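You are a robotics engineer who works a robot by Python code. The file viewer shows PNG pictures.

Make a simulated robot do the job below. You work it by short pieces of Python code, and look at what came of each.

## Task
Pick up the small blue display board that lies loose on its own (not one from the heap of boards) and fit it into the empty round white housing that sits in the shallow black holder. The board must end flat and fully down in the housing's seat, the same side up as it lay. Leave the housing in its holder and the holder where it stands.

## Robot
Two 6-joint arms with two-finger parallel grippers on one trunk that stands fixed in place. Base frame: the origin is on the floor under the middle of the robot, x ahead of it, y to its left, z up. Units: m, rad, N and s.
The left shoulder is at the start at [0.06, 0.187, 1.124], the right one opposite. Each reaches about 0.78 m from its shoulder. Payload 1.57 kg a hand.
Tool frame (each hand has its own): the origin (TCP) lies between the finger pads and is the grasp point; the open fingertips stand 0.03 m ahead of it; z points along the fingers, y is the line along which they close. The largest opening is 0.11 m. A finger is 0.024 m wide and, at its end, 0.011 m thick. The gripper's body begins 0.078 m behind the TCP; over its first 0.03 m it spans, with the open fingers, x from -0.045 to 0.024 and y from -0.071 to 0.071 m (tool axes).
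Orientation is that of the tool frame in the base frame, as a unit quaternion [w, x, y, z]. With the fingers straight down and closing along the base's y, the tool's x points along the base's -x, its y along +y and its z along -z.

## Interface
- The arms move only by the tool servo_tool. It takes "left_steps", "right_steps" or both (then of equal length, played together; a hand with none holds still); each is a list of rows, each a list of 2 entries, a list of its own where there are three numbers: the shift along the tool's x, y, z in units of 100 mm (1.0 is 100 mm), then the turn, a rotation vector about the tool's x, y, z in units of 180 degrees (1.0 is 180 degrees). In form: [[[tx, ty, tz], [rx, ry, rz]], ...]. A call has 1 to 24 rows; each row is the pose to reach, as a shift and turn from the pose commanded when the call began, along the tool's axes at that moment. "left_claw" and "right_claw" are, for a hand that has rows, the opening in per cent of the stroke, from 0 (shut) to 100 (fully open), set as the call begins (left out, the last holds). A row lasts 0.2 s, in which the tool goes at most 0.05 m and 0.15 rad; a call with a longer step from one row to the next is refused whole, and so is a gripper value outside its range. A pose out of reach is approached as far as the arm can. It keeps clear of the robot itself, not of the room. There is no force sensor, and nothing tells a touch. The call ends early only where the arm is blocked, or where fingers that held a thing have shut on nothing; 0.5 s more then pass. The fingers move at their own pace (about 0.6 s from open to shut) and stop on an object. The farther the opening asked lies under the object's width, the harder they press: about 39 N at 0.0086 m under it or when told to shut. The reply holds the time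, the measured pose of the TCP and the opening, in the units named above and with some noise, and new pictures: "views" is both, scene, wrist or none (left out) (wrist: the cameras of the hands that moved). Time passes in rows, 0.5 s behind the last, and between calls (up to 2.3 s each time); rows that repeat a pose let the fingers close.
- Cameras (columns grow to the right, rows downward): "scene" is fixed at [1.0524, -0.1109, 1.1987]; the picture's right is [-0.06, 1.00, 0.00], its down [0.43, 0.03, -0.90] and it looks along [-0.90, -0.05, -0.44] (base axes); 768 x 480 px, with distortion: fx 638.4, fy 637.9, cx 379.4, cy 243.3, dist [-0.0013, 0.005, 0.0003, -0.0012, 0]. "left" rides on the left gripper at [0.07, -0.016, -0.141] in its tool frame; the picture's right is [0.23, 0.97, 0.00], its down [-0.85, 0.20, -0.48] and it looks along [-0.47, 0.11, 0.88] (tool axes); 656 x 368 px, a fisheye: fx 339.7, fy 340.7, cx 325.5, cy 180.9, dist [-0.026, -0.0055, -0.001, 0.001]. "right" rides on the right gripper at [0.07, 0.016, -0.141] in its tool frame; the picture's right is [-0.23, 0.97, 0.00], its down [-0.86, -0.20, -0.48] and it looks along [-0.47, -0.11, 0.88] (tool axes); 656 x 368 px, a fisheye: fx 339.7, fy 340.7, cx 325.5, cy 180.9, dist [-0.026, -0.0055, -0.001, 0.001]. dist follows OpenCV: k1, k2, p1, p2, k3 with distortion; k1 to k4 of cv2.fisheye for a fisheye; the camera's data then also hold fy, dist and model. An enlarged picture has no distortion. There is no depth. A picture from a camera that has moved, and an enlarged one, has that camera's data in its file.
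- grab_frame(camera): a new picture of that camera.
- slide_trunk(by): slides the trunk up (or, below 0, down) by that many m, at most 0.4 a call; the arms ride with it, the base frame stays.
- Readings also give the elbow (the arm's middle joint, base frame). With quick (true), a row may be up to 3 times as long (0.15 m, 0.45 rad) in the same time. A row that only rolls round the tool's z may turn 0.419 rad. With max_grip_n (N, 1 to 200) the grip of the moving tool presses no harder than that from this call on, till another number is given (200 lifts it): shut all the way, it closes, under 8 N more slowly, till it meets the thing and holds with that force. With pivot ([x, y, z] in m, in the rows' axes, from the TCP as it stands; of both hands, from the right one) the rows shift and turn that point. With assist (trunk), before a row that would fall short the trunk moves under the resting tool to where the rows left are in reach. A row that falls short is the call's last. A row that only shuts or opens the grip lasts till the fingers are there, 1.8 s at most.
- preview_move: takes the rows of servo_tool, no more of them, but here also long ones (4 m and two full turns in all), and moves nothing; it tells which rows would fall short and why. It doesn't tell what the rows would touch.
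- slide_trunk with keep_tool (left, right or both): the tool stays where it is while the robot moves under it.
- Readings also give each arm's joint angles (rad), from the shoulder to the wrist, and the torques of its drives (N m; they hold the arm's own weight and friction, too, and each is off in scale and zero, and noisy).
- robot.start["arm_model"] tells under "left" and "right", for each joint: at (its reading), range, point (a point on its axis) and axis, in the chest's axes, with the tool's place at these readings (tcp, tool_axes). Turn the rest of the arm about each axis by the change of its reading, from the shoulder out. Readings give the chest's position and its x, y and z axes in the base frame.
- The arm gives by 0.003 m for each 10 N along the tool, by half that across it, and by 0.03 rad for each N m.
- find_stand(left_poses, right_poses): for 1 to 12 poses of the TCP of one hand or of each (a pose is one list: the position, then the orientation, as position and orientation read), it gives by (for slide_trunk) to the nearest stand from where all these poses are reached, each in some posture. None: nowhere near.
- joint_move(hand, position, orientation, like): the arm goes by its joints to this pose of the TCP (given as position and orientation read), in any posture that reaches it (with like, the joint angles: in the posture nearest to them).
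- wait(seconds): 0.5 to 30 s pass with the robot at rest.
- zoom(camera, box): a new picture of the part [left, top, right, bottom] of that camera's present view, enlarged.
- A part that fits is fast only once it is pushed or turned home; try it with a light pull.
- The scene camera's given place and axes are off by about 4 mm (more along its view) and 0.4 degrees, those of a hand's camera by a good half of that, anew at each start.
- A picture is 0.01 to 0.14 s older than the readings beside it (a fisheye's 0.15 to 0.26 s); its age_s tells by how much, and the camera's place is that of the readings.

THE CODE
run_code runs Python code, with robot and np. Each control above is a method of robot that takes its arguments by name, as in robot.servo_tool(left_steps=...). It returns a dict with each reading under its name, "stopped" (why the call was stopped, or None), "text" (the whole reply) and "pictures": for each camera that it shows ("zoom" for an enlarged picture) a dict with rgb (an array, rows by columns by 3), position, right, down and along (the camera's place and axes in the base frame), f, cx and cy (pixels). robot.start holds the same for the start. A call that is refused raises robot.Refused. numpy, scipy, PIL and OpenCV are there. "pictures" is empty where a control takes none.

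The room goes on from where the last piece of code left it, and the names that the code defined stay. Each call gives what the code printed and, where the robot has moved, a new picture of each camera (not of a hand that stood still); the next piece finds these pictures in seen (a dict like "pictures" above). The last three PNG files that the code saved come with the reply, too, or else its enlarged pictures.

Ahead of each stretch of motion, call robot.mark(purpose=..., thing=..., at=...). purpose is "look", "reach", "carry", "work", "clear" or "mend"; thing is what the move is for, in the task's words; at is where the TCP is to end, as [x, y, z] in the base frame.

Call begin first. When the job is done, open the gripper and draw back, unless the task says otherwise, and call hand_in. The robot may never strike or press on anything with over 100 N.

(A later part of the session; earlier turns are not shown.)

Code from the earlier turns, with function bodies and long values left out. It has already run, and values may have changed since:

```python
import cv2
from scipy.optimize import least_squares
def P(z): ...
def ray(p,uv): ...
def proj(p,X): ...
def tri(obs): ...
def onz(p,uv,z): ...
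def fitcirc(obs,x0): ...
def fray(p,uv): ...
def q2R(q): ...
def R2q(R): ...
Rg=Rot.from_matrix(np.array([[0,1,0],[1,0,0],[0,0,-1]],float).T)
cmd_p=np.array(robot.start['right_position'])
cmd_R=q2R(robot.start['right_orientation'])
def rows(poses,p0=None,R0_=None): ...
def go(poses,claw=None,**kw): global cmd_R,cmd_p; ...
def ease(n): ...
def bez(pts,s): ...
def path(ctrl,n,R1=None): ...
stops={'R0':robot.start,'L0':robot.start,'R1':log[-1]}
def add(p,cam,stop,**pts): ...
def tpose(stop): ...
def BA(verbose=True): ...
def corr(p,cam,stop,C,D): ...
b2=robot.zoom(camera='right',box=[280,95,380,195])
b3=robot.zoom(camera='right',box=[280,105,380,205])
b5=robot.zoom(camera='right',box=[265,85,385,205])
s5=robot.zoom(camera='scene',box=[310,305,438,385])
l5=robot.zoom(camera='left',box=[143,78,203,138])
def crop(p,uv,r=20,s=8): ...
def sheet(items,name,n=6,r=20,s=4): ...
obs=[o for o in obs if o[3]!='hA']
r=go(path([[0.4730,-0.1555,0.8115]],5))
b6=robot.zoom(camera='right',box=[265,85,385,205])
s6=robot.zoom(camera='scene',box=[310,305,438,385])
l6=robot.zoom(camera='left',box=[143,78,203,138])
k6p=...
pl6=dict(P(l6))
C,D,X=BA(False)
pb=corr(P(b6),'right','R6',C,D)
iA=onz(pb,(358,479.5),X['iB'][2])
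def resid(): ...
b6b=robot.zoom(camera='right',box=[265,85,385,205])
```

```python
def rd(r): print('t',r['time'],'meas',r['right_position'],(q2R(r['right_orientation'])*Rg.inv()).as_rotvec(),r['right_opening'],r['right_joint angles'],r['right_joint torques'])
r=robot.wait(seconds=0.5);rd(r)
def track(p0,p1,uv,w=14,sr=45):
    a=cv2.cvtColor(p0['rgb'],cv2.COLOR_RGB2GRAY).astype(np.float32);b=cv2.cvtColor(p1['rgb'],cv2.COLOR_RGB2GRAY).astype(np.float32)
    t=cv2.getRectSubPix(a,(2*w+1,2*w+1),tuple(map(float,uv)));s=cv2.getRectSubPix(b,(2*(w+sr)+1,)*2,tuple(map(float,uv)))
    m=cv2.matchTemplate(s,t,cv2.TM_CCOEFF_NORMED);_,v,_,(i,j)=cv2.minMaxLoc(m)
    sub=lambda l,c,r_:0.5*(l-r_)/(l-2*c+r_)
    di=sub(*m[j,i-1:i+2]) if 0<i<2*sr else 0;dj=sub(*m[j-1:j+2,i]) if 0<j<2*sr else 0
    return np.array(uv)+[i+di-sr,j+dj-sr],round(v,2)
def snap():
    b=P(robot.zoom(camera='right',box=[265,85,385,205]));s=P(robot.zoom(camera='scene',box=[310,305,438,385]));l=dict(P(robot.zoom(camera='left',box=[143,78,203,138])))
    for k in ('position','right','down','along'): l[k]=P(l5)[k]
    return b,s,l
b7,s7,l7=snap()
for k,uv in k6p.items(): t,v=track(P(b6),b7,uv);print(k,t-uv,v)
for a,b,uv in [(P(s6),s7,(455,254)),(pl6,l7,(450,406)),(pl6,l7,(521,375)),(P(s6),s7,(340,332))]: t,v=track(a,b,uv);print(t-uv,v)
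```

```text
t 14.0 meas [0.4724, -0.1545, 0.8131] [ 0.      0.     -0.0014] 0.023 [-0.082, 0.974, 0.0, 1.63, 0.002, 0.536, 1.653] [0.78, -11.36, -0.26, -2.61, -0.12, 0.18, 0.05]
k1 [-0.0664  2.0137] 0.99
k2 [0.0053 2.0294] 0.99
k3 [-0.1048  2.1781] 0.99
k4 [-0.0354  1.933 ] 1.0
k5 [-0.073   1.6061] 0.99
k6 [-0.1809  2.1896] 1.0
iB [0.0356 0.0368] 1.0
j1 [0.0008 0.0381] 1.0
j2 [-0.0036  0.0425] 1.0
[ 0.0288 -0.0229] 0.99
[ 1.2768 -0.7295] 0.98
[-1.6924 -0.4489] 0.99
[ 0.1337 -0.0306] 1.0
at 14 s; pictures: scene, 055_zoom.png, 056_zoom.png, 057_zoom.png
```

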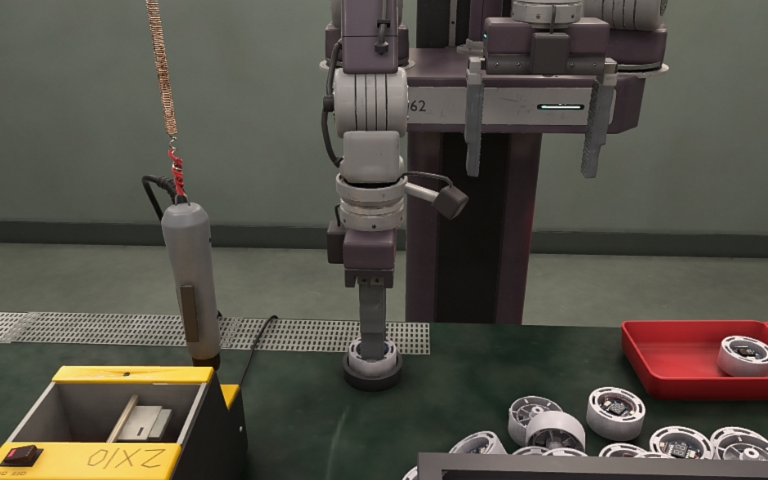

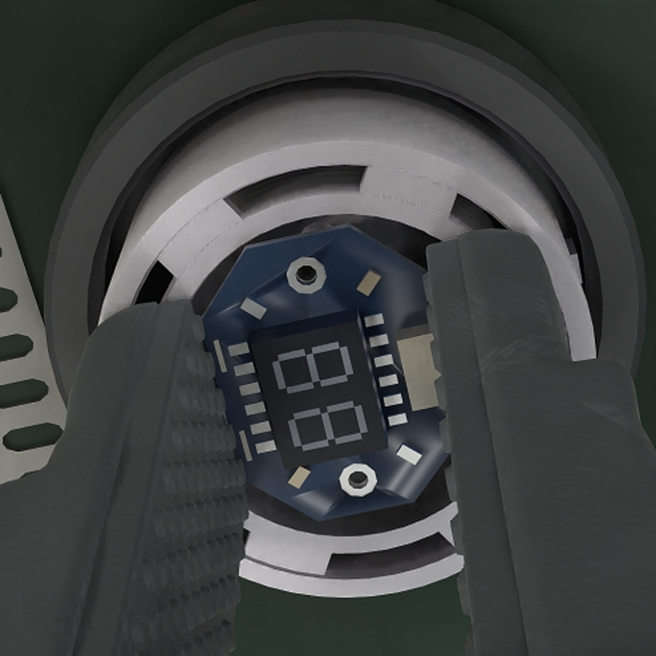

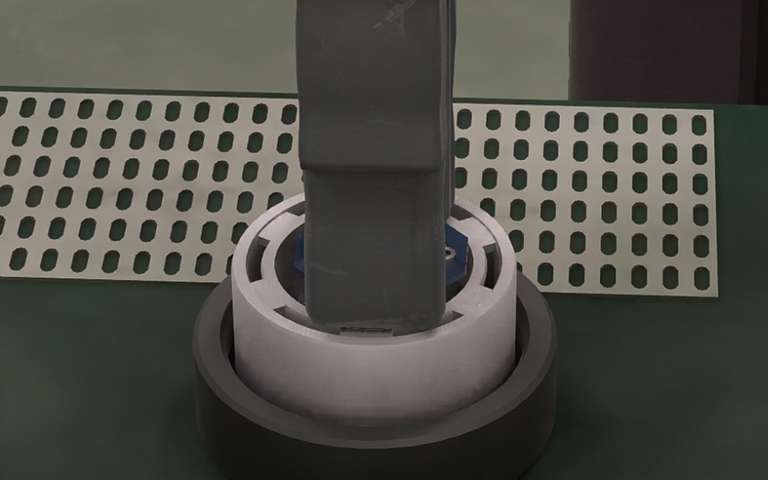

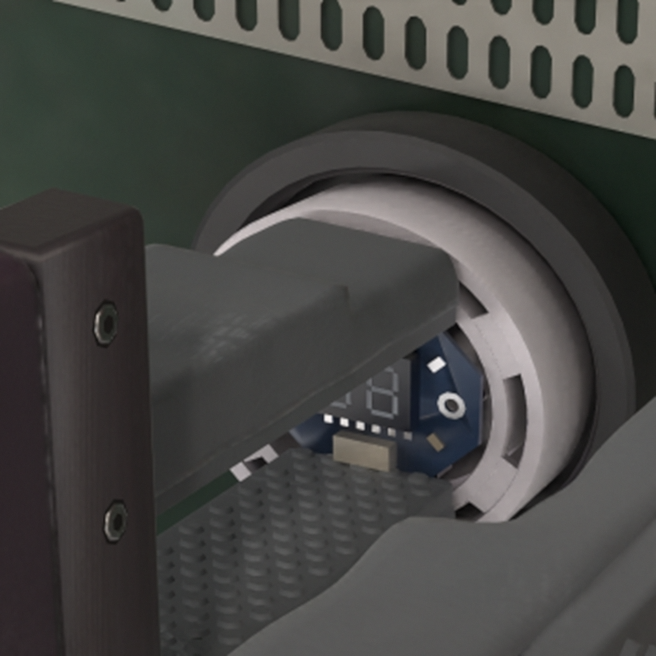

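```python
obs=[o for o in obs if not (o[1]=='scene' and o[3] in('hB','iB'))]
C,D,X=BA(False)
def offset(b,s,l,stop,sB):
    pb=corr(b,'right',stop,C,{});ks=['k1','k2','k3','k4','k5','k6']
    uv=np.array([track(P(b6),b,k6p[k],w=12)[0] for k in ks])
    def f(d):
        q=dict(pb);q['position']=pb['position']+d;return np.r_[(proj(q,np.array([X[k] for k in ks]))-uv).ravel(),d/0.001]
    d=least_squares(f,np.zeros(3),x_scale=1e-3,loss='soft_l1').x;pb['position']=pb['position']+d
    pl=corr(l,'left','L5',C,D);sh=track(P(l5),l,(521,375))[0]-[521,375]
    ul=track(pl6,l,(450,406))[0]-sh;ub=track(P(b6),b,k6p['iB'],w=22)[0];ua=track(P(b6),b,(358,479.5),w=22)[0]
    ps=corr(s,'scene',None,C,D)
    B,res=tri([(pb,ub),(pl,ul),(ps,sB)]);A=onz(pb,ua,B[2])
    print('d',d,'res',res,'len',np.linalg.norm(A-B),'B',B-X['postB'],'A',A-X['postA'])
    return pb,A,B
stops['R7']=r
pb,A,B=offset(b7,s7,l7,'R7',(447.5,252.7))
# bore centre from its visible edges
pts=[(192,296),(240,244),(320,216),(390,224),(425,243),(250,512),(300,532),(350,535),(410,522),(445,501)]
W=np.array([onz(pb,u,X['k3'][2]+0.0002) for u in pts])
s=least_squares(lambda c:np.hypot(W[:,0]-c[0],W[:,1]-c[1])-c[2],[.473,-.155,.018]);print(s.x,s.fun*1e3,(A+B)/2,(X['postA']+X['postB'])/2)
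```

```text
d [-0.0001  0.0013 -0.0003] res [0.1, 0.15, 0.25] len 0.023928673895717272 B [-0.0009  0.0015  0.0103] A [-0.001   0.0014  0.0102]
[ 0.4723 -0.1552  0.0182] [-0.2344  0.1742  0.2781  0.0939 -0.3649 -0.1236  0.0762  0.0143  0.1231
 -0.037 ] [ 0.472 -0.154  0.784] [ 0.473  -0.1555  0.7737]
at 14 s; pictures: none, as the robot has not moved
```

```python
robot.mark(purpose='carry',thing='small blue display board',at=[0.4734,-0.156,0.813])
p=cmd_p+[0.0009,-0.0014,0]
r=go([(p,cmd_R)])
r=robot.wait(seconds=0.5);rd(r);stops['R8']=r
b8,s8,l8=snap()
sB=np.array([447.5,252.7])+track(s7,s8,(452,254),w=10)[0]-[452,254];print(sB)
pb,A,B=offset(b8,s8,l8,'R8',sB)
```

```text
stopped None t 14.6 cmd [ 0.4739 -0.1569  0.8115] meas [0.4726, -0.155, 0.8131] rot err [0.0014 0.0014 0.    ] open 0.023
 q [-0.079, 0.976, 0.0, 1.627, 0.003, 0.539, 1.648] tau [1.44, -11.47, -0.21, -3.07, -0.24, -0.12, 0.04] chest [0.0022, 0.0002, 1.1238]
t 15.1 meas [0.4733, -0.1542, 0.8141] [0.0014 0.0014 0.    ] 0.023 [-0.079, 0.976, 0.0, 1.627, 0.003, 0.539, 1.646] [1.34, -11.29, -0.28, -3.28, -0.29, -0.17, 0.05]
[444.6511 252.801 ]
d [-0.0001  0.0007 -0.0006] res [0.07, 0.11, 0.18] len 0.023885199960431328 B [-0.0008  0.001   0.0103] A [-0.0008  0.001   0.0102]
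at 15 s; pictures: scene, 061_zoom.png, 062_zoom.png, 063_zoom.png
```

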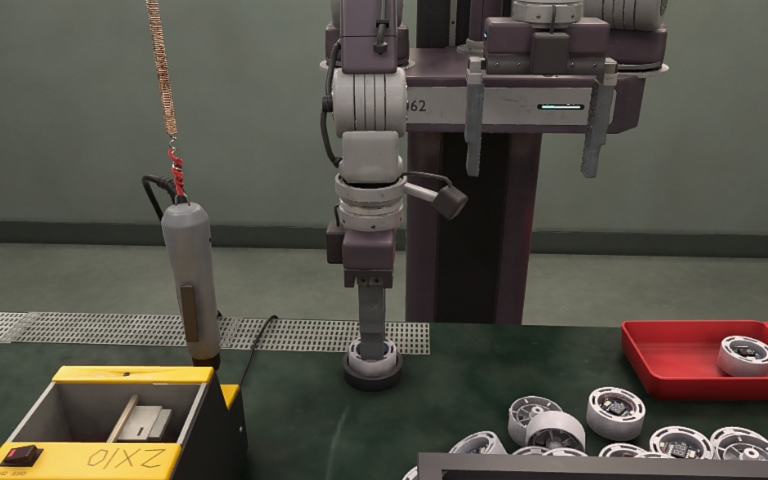

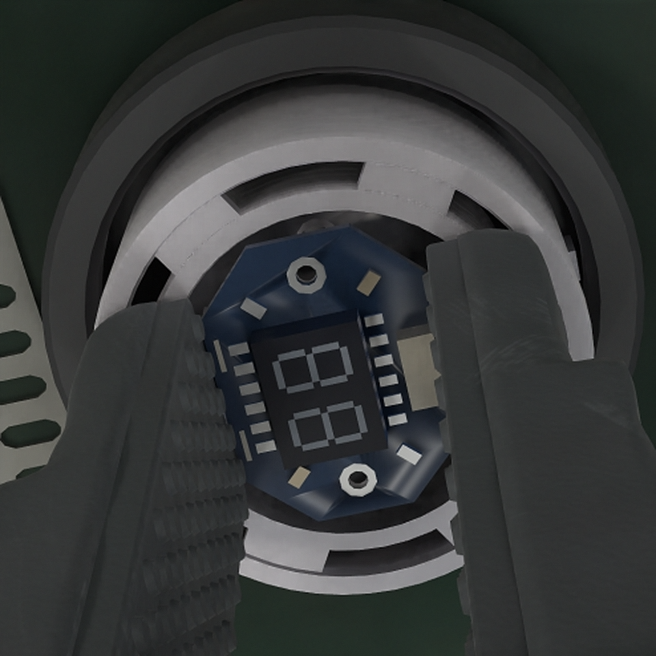

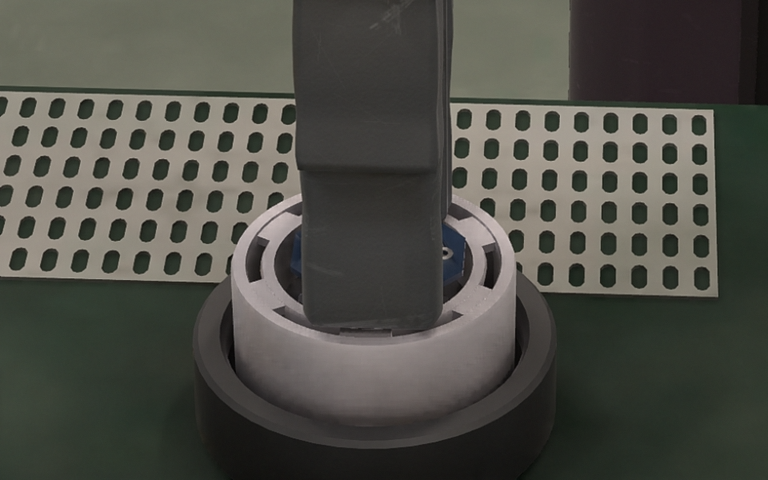

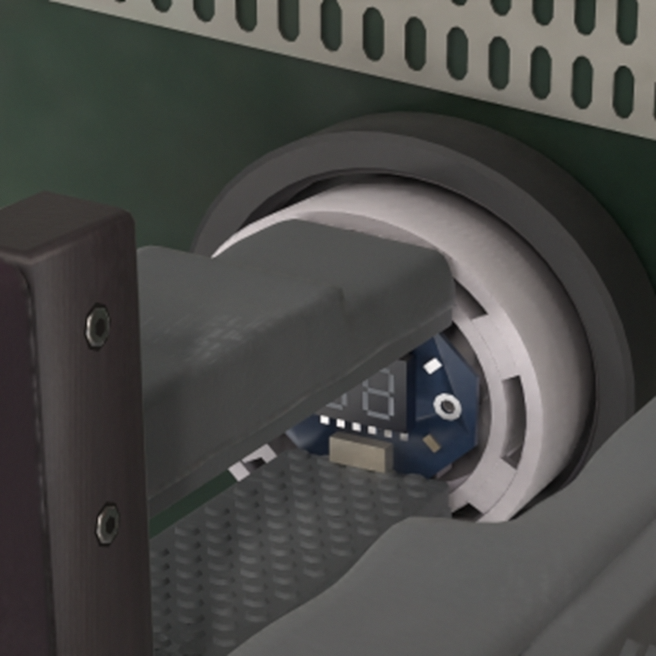

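```python
robot.mark(purpose='carry',thing='small blue display board',at=[0.4734,-0.156,0.814])
p=cmd_p+[0.0,-0.0001,0.0009]
r=go([(p,cmd_R)])
r=robot.wait(seconds=0.5);rd(r);stops['R9']=r
b9,s9,l9=snap()
sB=np.array([447.5,252.7])+track(s7,s9,(452,254),w=10)[0]-[452,254];print(sB)
pb,A,B=offset(b9,s9,l9,'R9',sB)
```

```text
stopped None t 15.7 cmd [ 0.4739 -0.157   0.8124] meas [0.4725, -0.1558, 0.8141] rot err [0.0014 0.0014 0.    ] open 0.023
 q [-0.077, 0.976, 0.0, 1.625, 0.002, 0.541, 1.646] tau [0.26, -12.57, -0.26, -2.95, -0.1, -0.07, 0.07] chest [0.0019, -0.0006, 1.1239]
t 16.2 meas [0.473, -0.1548, 0.8135] [-0.0014  0.0014  0.    ] 0.023 [-0.079, 0.976, 0.0, 1.627, 0.0, 0.539, 1.651] [0.1, -12.28, -0.25, -3.27, 0.01, 0.07, 0.06]
[439.7581 254.4731]
d [ 0.0004  0.0001 -0.0002] res [0.12, 0.18, 0.29] len 0.023910305027804602 B [-0.0001  0.      0.0104] A [-0.0001 -0.      0.0104]
at 16 s; pictures: scene, 067_zoom.png, 068_zoom.png, 069_zoom.png
```

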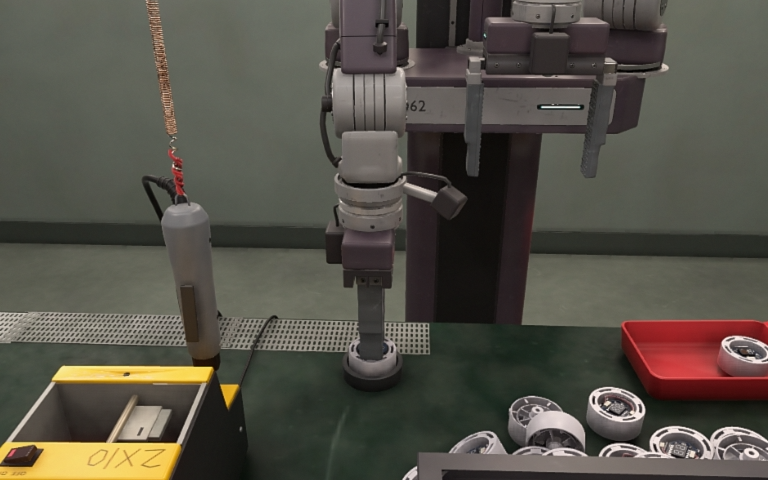

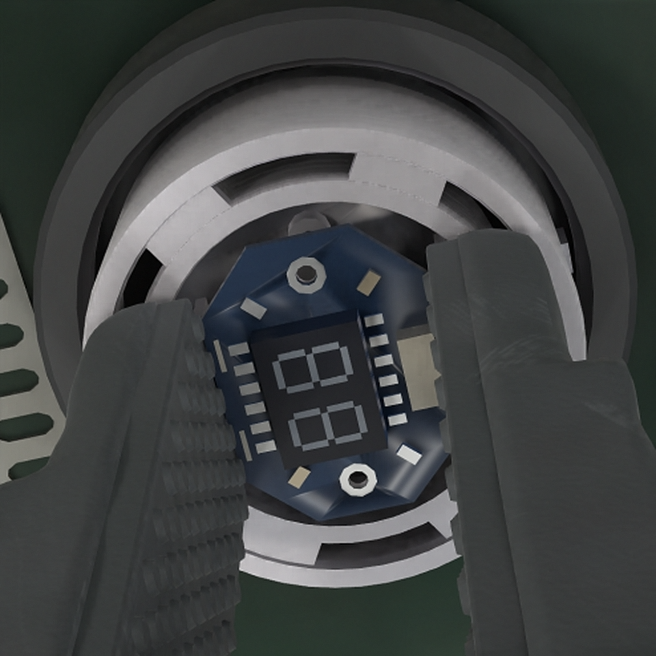

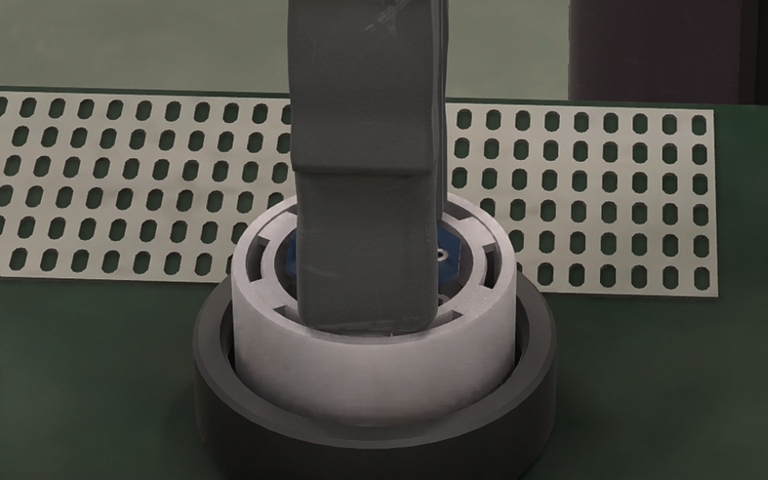

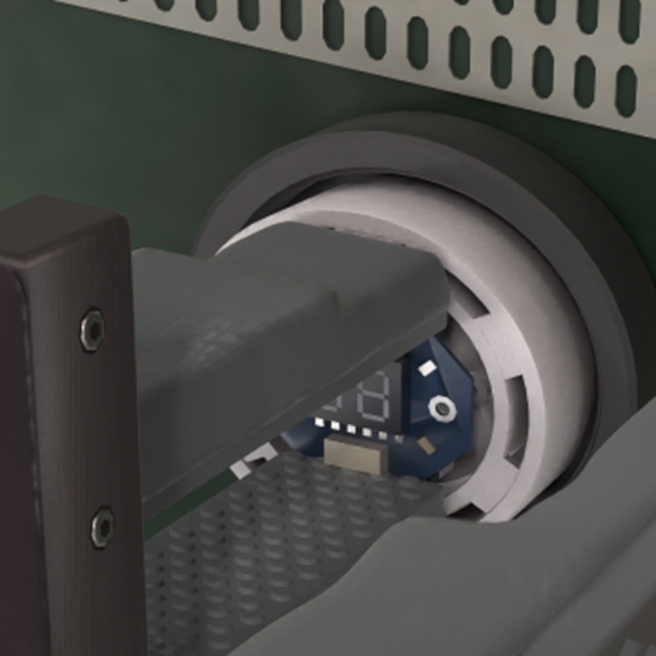

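```python
robot.mark(purpose='carry',thing='small blue display board',at=[0.473,-0.1555,0.8137])
r=go([(cmd_p,cmd_R)],claw=28)
r=robot.wait(seconds=0.5);rd(r);stops['R10']=r
b10,s10,l10=snap()
```

```text
stopped None t 16.7 cmd [ 0.4739 -0.157   0.8124] meas [0.4728, -0.1551, 0.8137] rot err [0.0014 0.0014 0.    ] open 0.031
 q [-0.079, 0.974, 0.0, 1.625, 0.002, 0.541, 1.648] tau [0.25, -12.34, -0.12, -3.32, 0.03, 0.06, 0.07] chest [0.0018, -0.0006, 1.124]
t 17.2 meas [0.4728, -0.1551, 0.8137] [0.0014 0.0014 0.    ] 0.031 [-0.079, 0.976, 0.0, 1.625, 0.002, 0.541, 1.648] [0.19, -12.2, -0.11, -3.13, 0.01, 0.04, 0.09]
at 17 s; pictures: scene, right, 073_zoom.png, 074_zoom.png, 075_zoom.png
```

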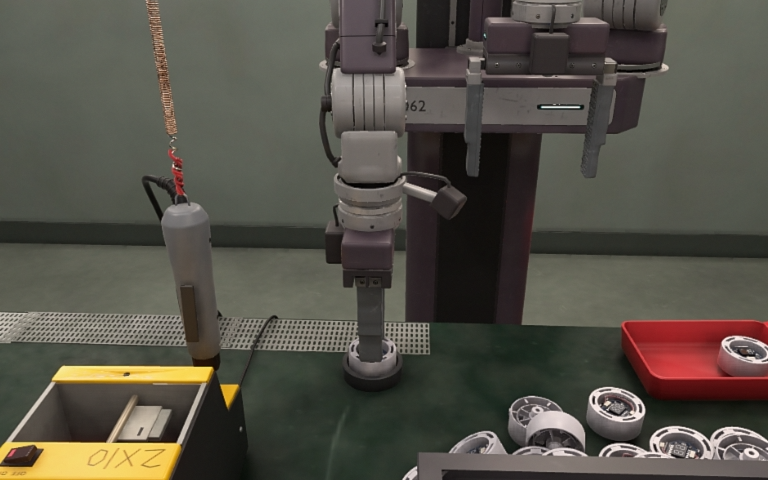

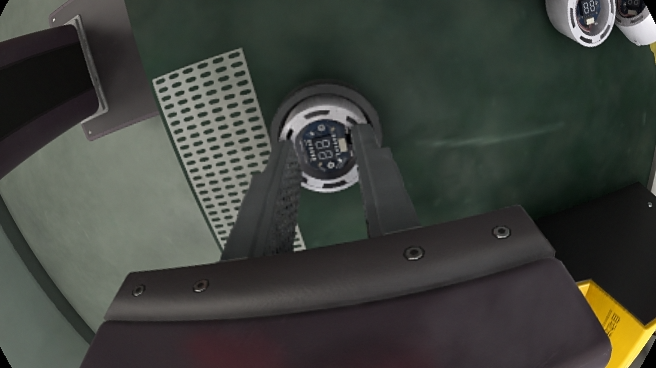

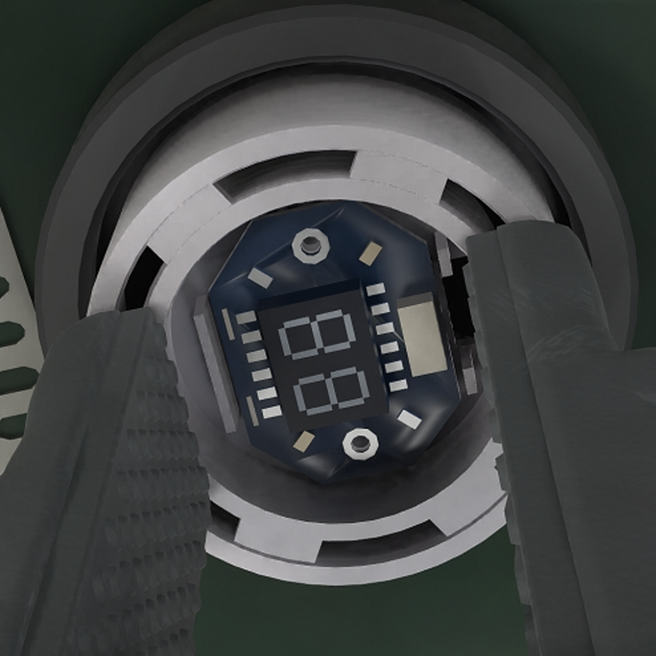

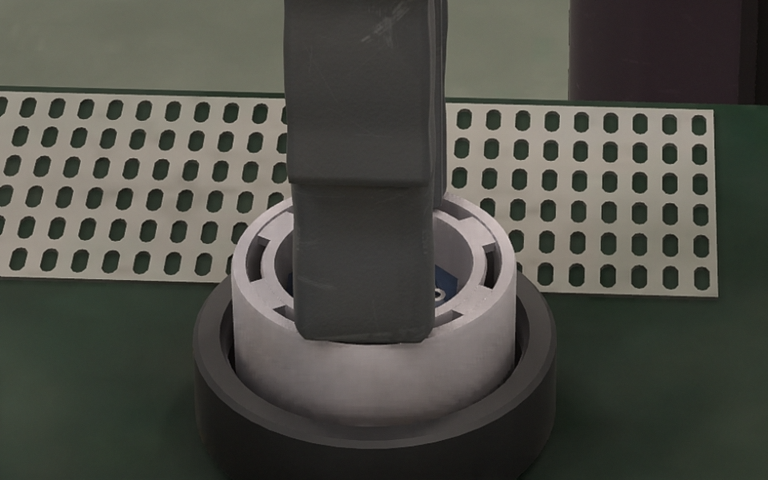

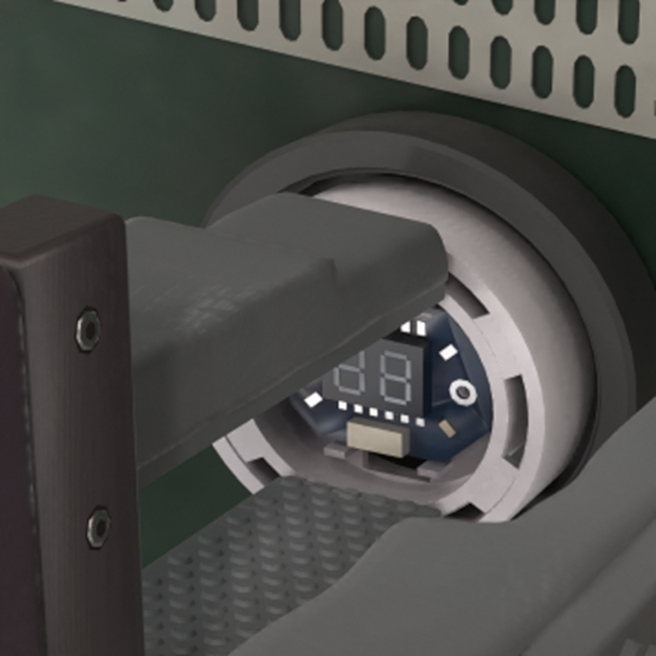

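```python
def fixcam(b,stop,ref=None):
    pb=corr(b,'right',stop,C,{});ks=['k1','k2','k3','k4','k5','k6']
    uv=np.array([track(P(b6),b,k6p[k],w=12)[0] for k in ks])
    def f(d):
        q=dict(pb);q['position']=pb['position']+d;return np.r_[(proj(q,np.array([X[k] for k in ks]))-uv).ravel(),d/0.001]
    pb['position']=pb['position']+least_squares(f,np.zeros(3),x_scale=1e-3,loss='soft_l1').x;return pb
pb=fixcam(b10,'R10');pl=corr(l10,'left','L5',C,D);sh=track(P(l5),l10,(521,375))[0]-[521,375];ps=corr(s10,'scene',None,C,D)
c0=(X['postA']+X['postB'])/2
items=[]
for n,ub,ul in [('holeB',(311,246),(462,392)),('led+x+y',(371,253.5),(446,428)),('led-x+y',(259.5,278),(448,353)),('led+x-y',(409,419.5),(314,400))]:
    W,res=tri([(pb,ub),(pl,np.array(ul)-sh)]);print(n,(W-c0)*1000,res);items+=[(b10,ub),(l10,ul)]
print('3 cams',(tri([(pb,(311,246)),(pl,np.array((462,392))-sh),(ps,(437.5,295))])[0]-X['postB'])*1000)
print('holeA at +1.2',(onz(pb,(360,444),c0[2]+0.0012)-X['postA'])*1000)
print('led over hole when held',(X['j1']-X['iB'])[2],(X['j2']-X['iB'])[2])
sheet(items+[(s10,(437.5,295)),(P(s5),(438,300.7)),(b10,(360,444))],'sheet.png',r=24)
```

```text
holeB [ 0.0137 11.364   1.4928] [0.07, 0.07]
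led+x+y [6.0323 9.3271 2.0922] [0.09, 0.09]
led-x+y [-6.0021  9.5678  2.5666] [0.01, 0.01]
led+x-y [  5.9946 -10.1923   2.3784] [0.01, 0.01]
3 cams [ 0.0541 -0.4236  1.4541]
holeA at +1.2 [-0.0395 -0.5255  1.1574]
led over hole when held 0.0008387121206515635 0.0006100203906370671
at 17 s; pictures: sheet.png
```

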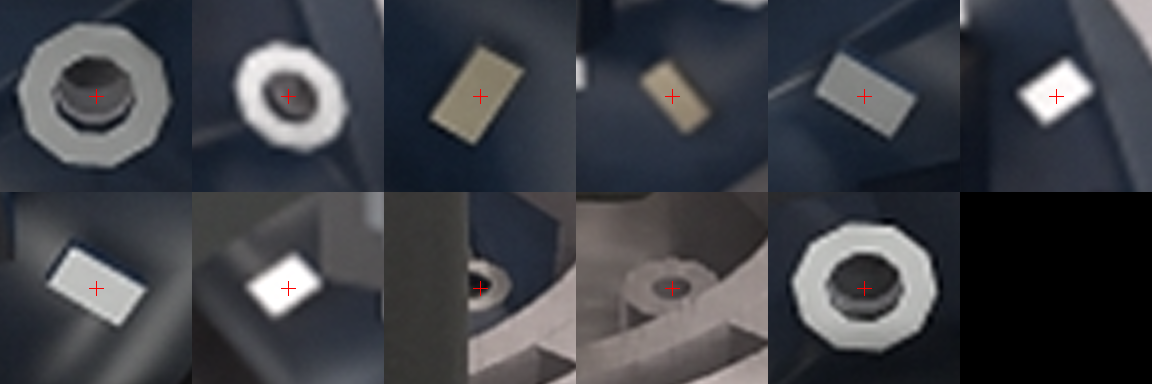

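```python
robot.mark(purpose='work',thing='small blue display board',at=[0.473,-0.1555,0.8095])
p=cmd_p+[0,-0.0002,0.002]
r=go([(p,cmd_R)],claw=0)
if r['right_opening']>0.002:
    r=robot.wait(seconds=0.5);rd(r)
b11,s11,l11=snap()
```

```text
stopped None t 18.4 cmd [ 0.4739 -0.1572  0.8144] meas [0.4736, -0.1552, 0.8169] rot err [ 0.0014  0.0071 -0.0028] open 0.0161
 q [-0.077, 0.97, 0.0, 1.621, 0.005, 0.553, 1.644] tau [0.27, -12.82, -0.08, -2.97, 0.06, 0.12, 0.03] chest [0.0018, -0.0006, 1.124]
t 18.9 meas [0.4737, -0.1557, 0.8154] [ 0.0028  0.0057 -0.0028] 0.004 [-0.075, 0.972, 0.0, 1.621, 0.007, 0.552, 1.642] [0.51, -12.96, -0.17, -2.96, 0.05, 0.09, 0.02]
at 19 s; pictures: scene, right, 079_zoom.png, 080_zoom.png, 081_zoom.png
```

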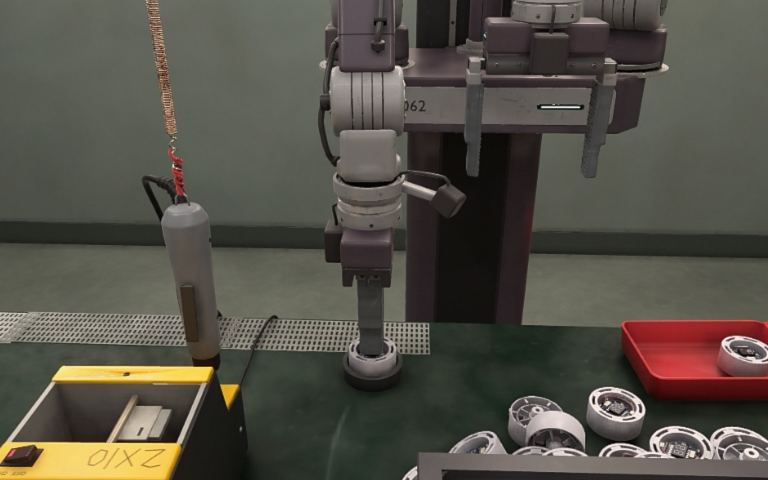

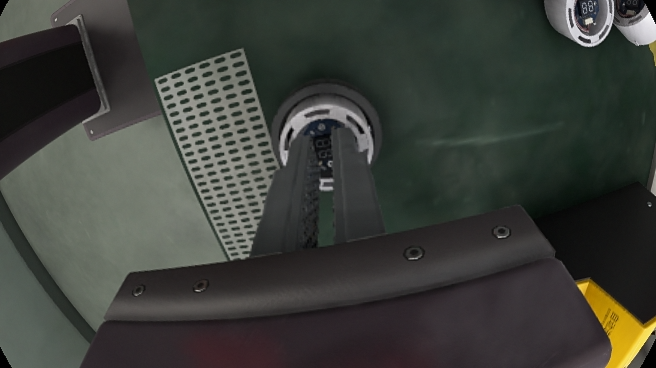

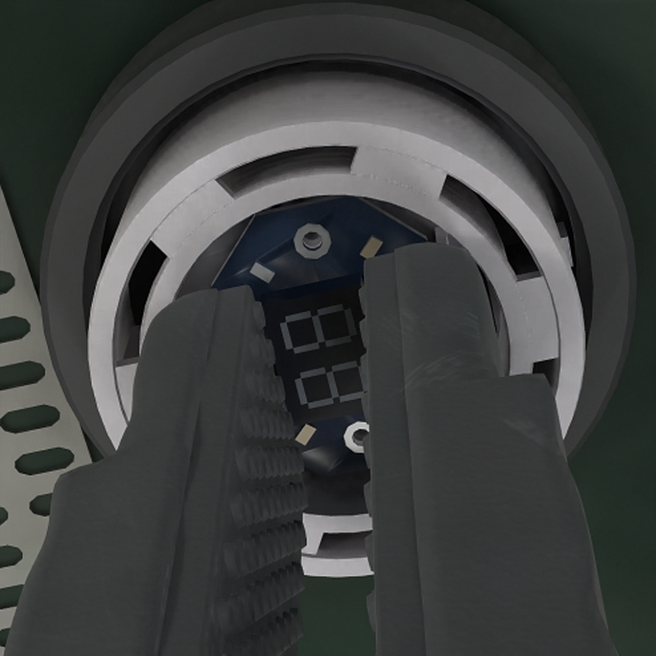

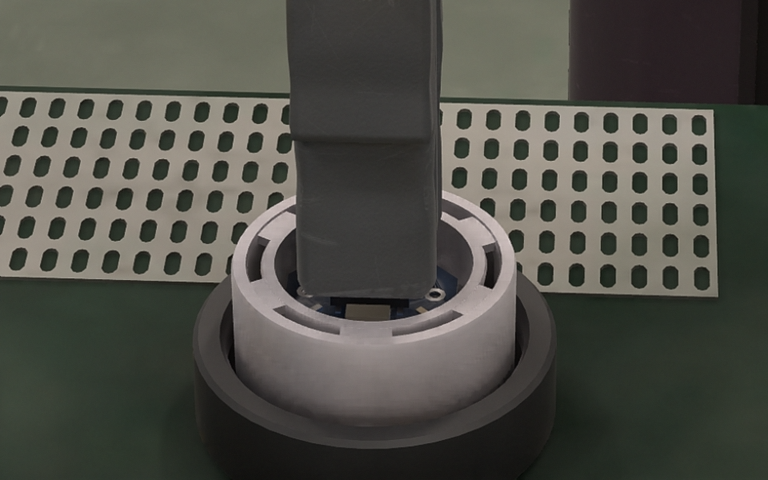

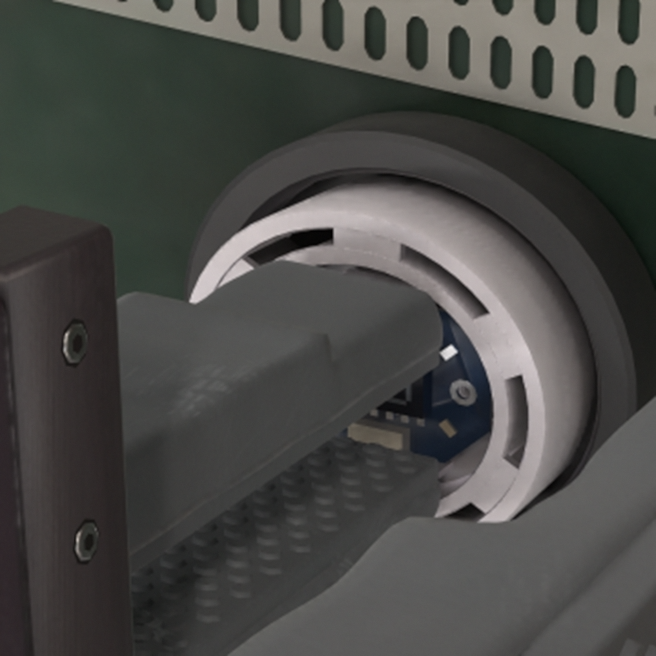

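```python
robot.mark(purpose='work',thing='small blue display board',at=[0.473,-0.1555,0.8095])
r=go(path([[0.4739,-0.1569,0.8105],[0.4739,-0.1569,0.8053]],6))
b12,s12,l12=snap()
```

```text
stopped None t 20.4 cmd [ 0.4739 -0.1569  0.8053] meas [0.4736, -0.1542, 0.8095] rot err [0.0028 0.     0.    ] open 0.0001
 q [-0.077, 0.991, 0.0, 1.614, 0.007, 0.538, 1.642] tau [0.35, -9.44, -0.12, -2.67, -0.02, -0.1, 0.03] chest [0.0016, 0.0001, 1.1239]
at 20 s; pictures: scene, right, 084_zoom.png, 085_zoom.png, 086_zoom.png
```

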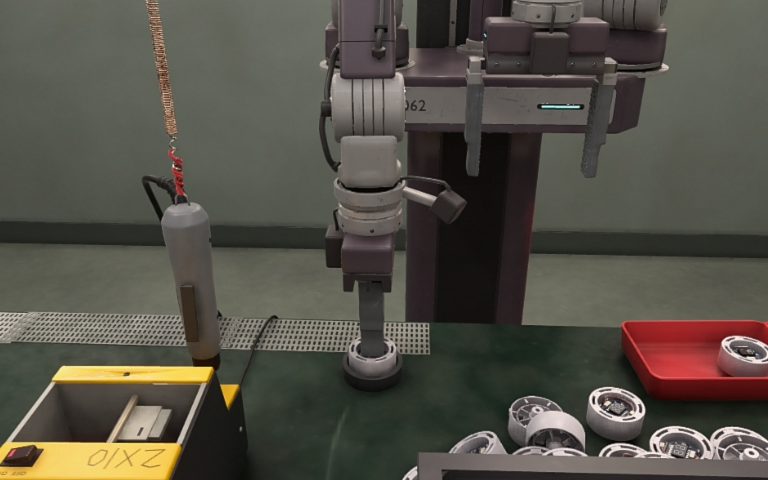

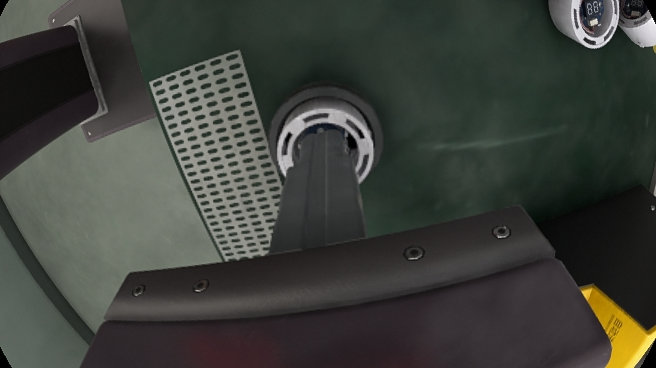

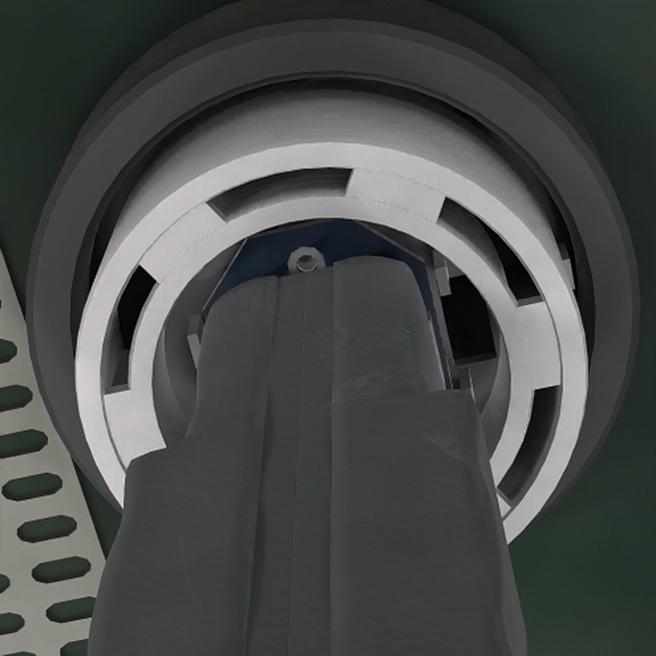

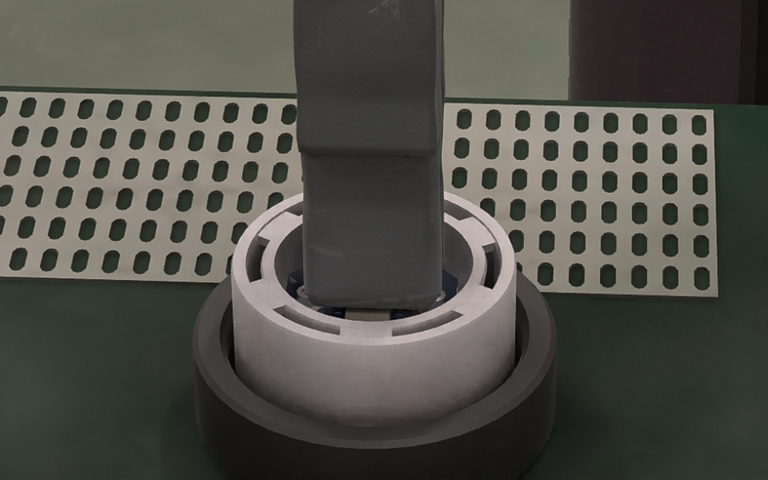

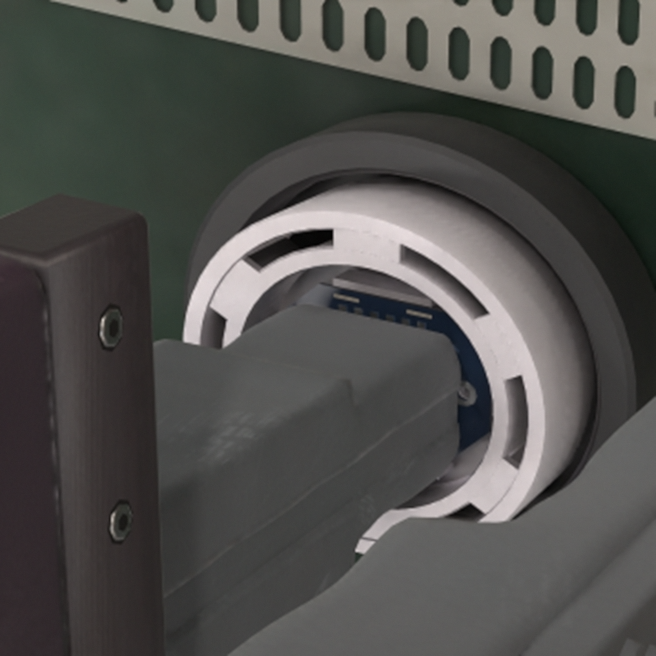

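```python
robot.mark(purpose='clear',thing='small blue display board',at=[0.46,-0.185,0.905])
r=go(path([[0.4739,-0.1569,0.828]],3))
r=go(path([[0.472,-0.16,0.87],[0.46,-0.186,0.904]],6),claw=100,max_grip_n=200)
r=robot.wait(seconds=0.5);rd(r);stops['R13']=r
u=proj(r['pictures']['right'] if r.get('pictures') and 'right' in r['pictures'] else robot.grab_frame(camera='right')['pictures']['right'],c0)[0]
b13=P(robot.zoom(camera='right',box=[int(u[0]-42),int(u[1]-42),int(u[0]+42),int(u[1]+42)]))
s13=P(robot.zoom(camera='scene',box=[310,320,438,400]))
l13=P(robot.zoom(camera='left',box=[148,78,208,138]))
```

```text
stopped None t 21.3 cmd [ 0.4739 -0.1569  0.828 ] meas [0.4732, -0.156, 0.83] rot err [0.0028 0.0028 0.    ] open 0.0001
 q [-0.075, 0.932, 0.0, 1.637, 0.007, 0.572, 1.641] tau [0.35, -12.11, -0.09, -3.35, 0.07, 0.13, 0.02] chest [0.0019, -0.0012, 1.1224]
stopped None t 23.0 cmd [ 0.46  -0.186  0.904] meas [0.4591, -0.1842, 0.9043] rot err [-0.0014 -0.0014  0.    ] open 0.11
 q [-0.01, 0.703, 0.0, 1.738, -0.003, 0.698, 1.585] tau [-0.07, -10.86, -0.26, -3.88, -0.1, 0.13, 0.09] chest [0.0016, -0.0014, 1.1224]
t 23.5 meas [0.4591, -0.1846, 0.9044] [-0.0028  0.      0.    ] 0.11 [-0.009, 0.703, 0.0, 1.738, -0.003, 0.7, 1.585] [0.08, -10.85, -0.06, -3.83, -0.01, 0.05, 0.1]
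at 23 s; pictures: scene, right, 092_zoom.png, 093_zoom.png, 094_zoom.png
```

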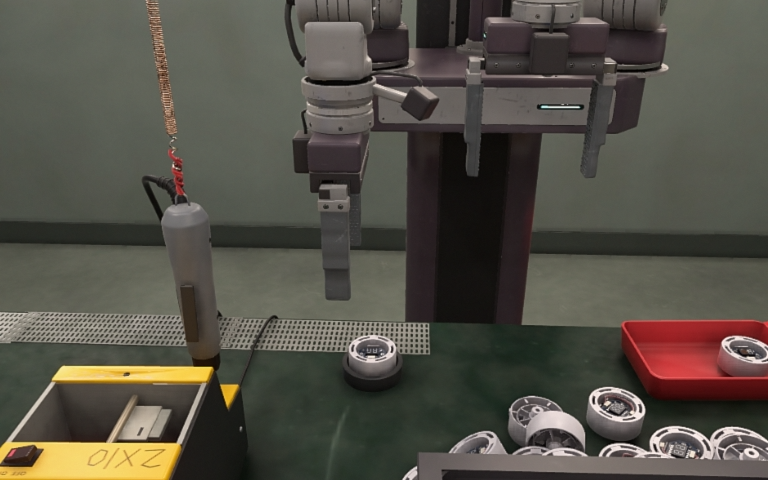

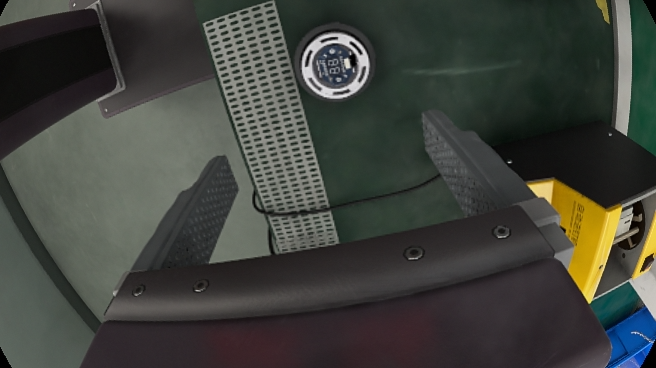

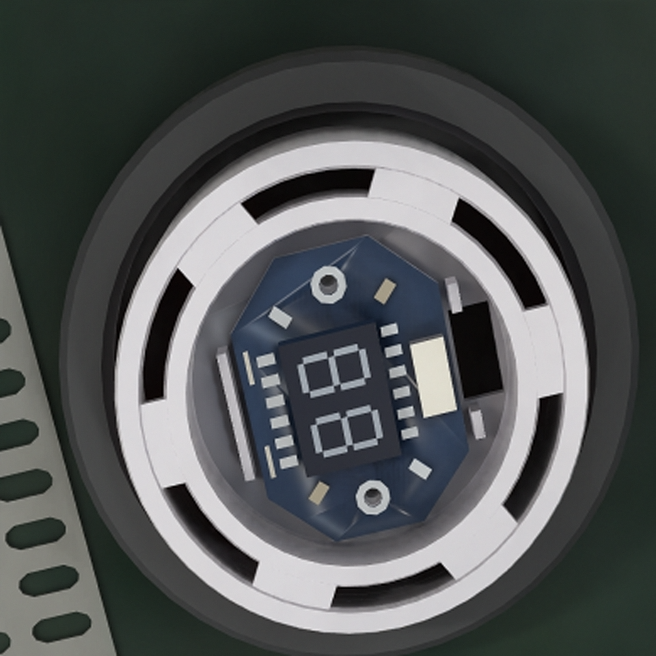

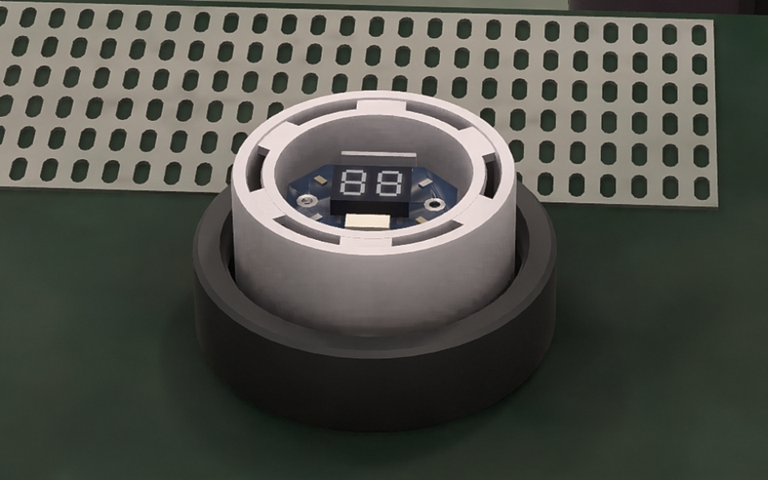

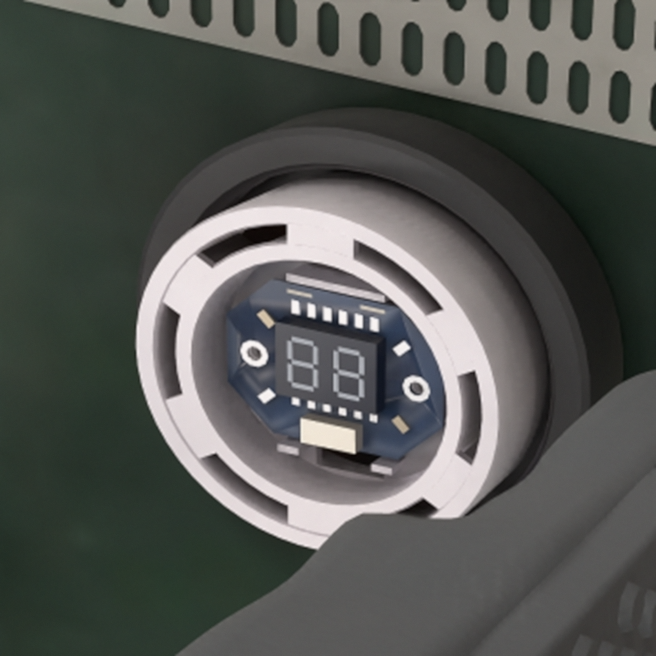

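Request:
hand_in()

```text
Handed in.
```

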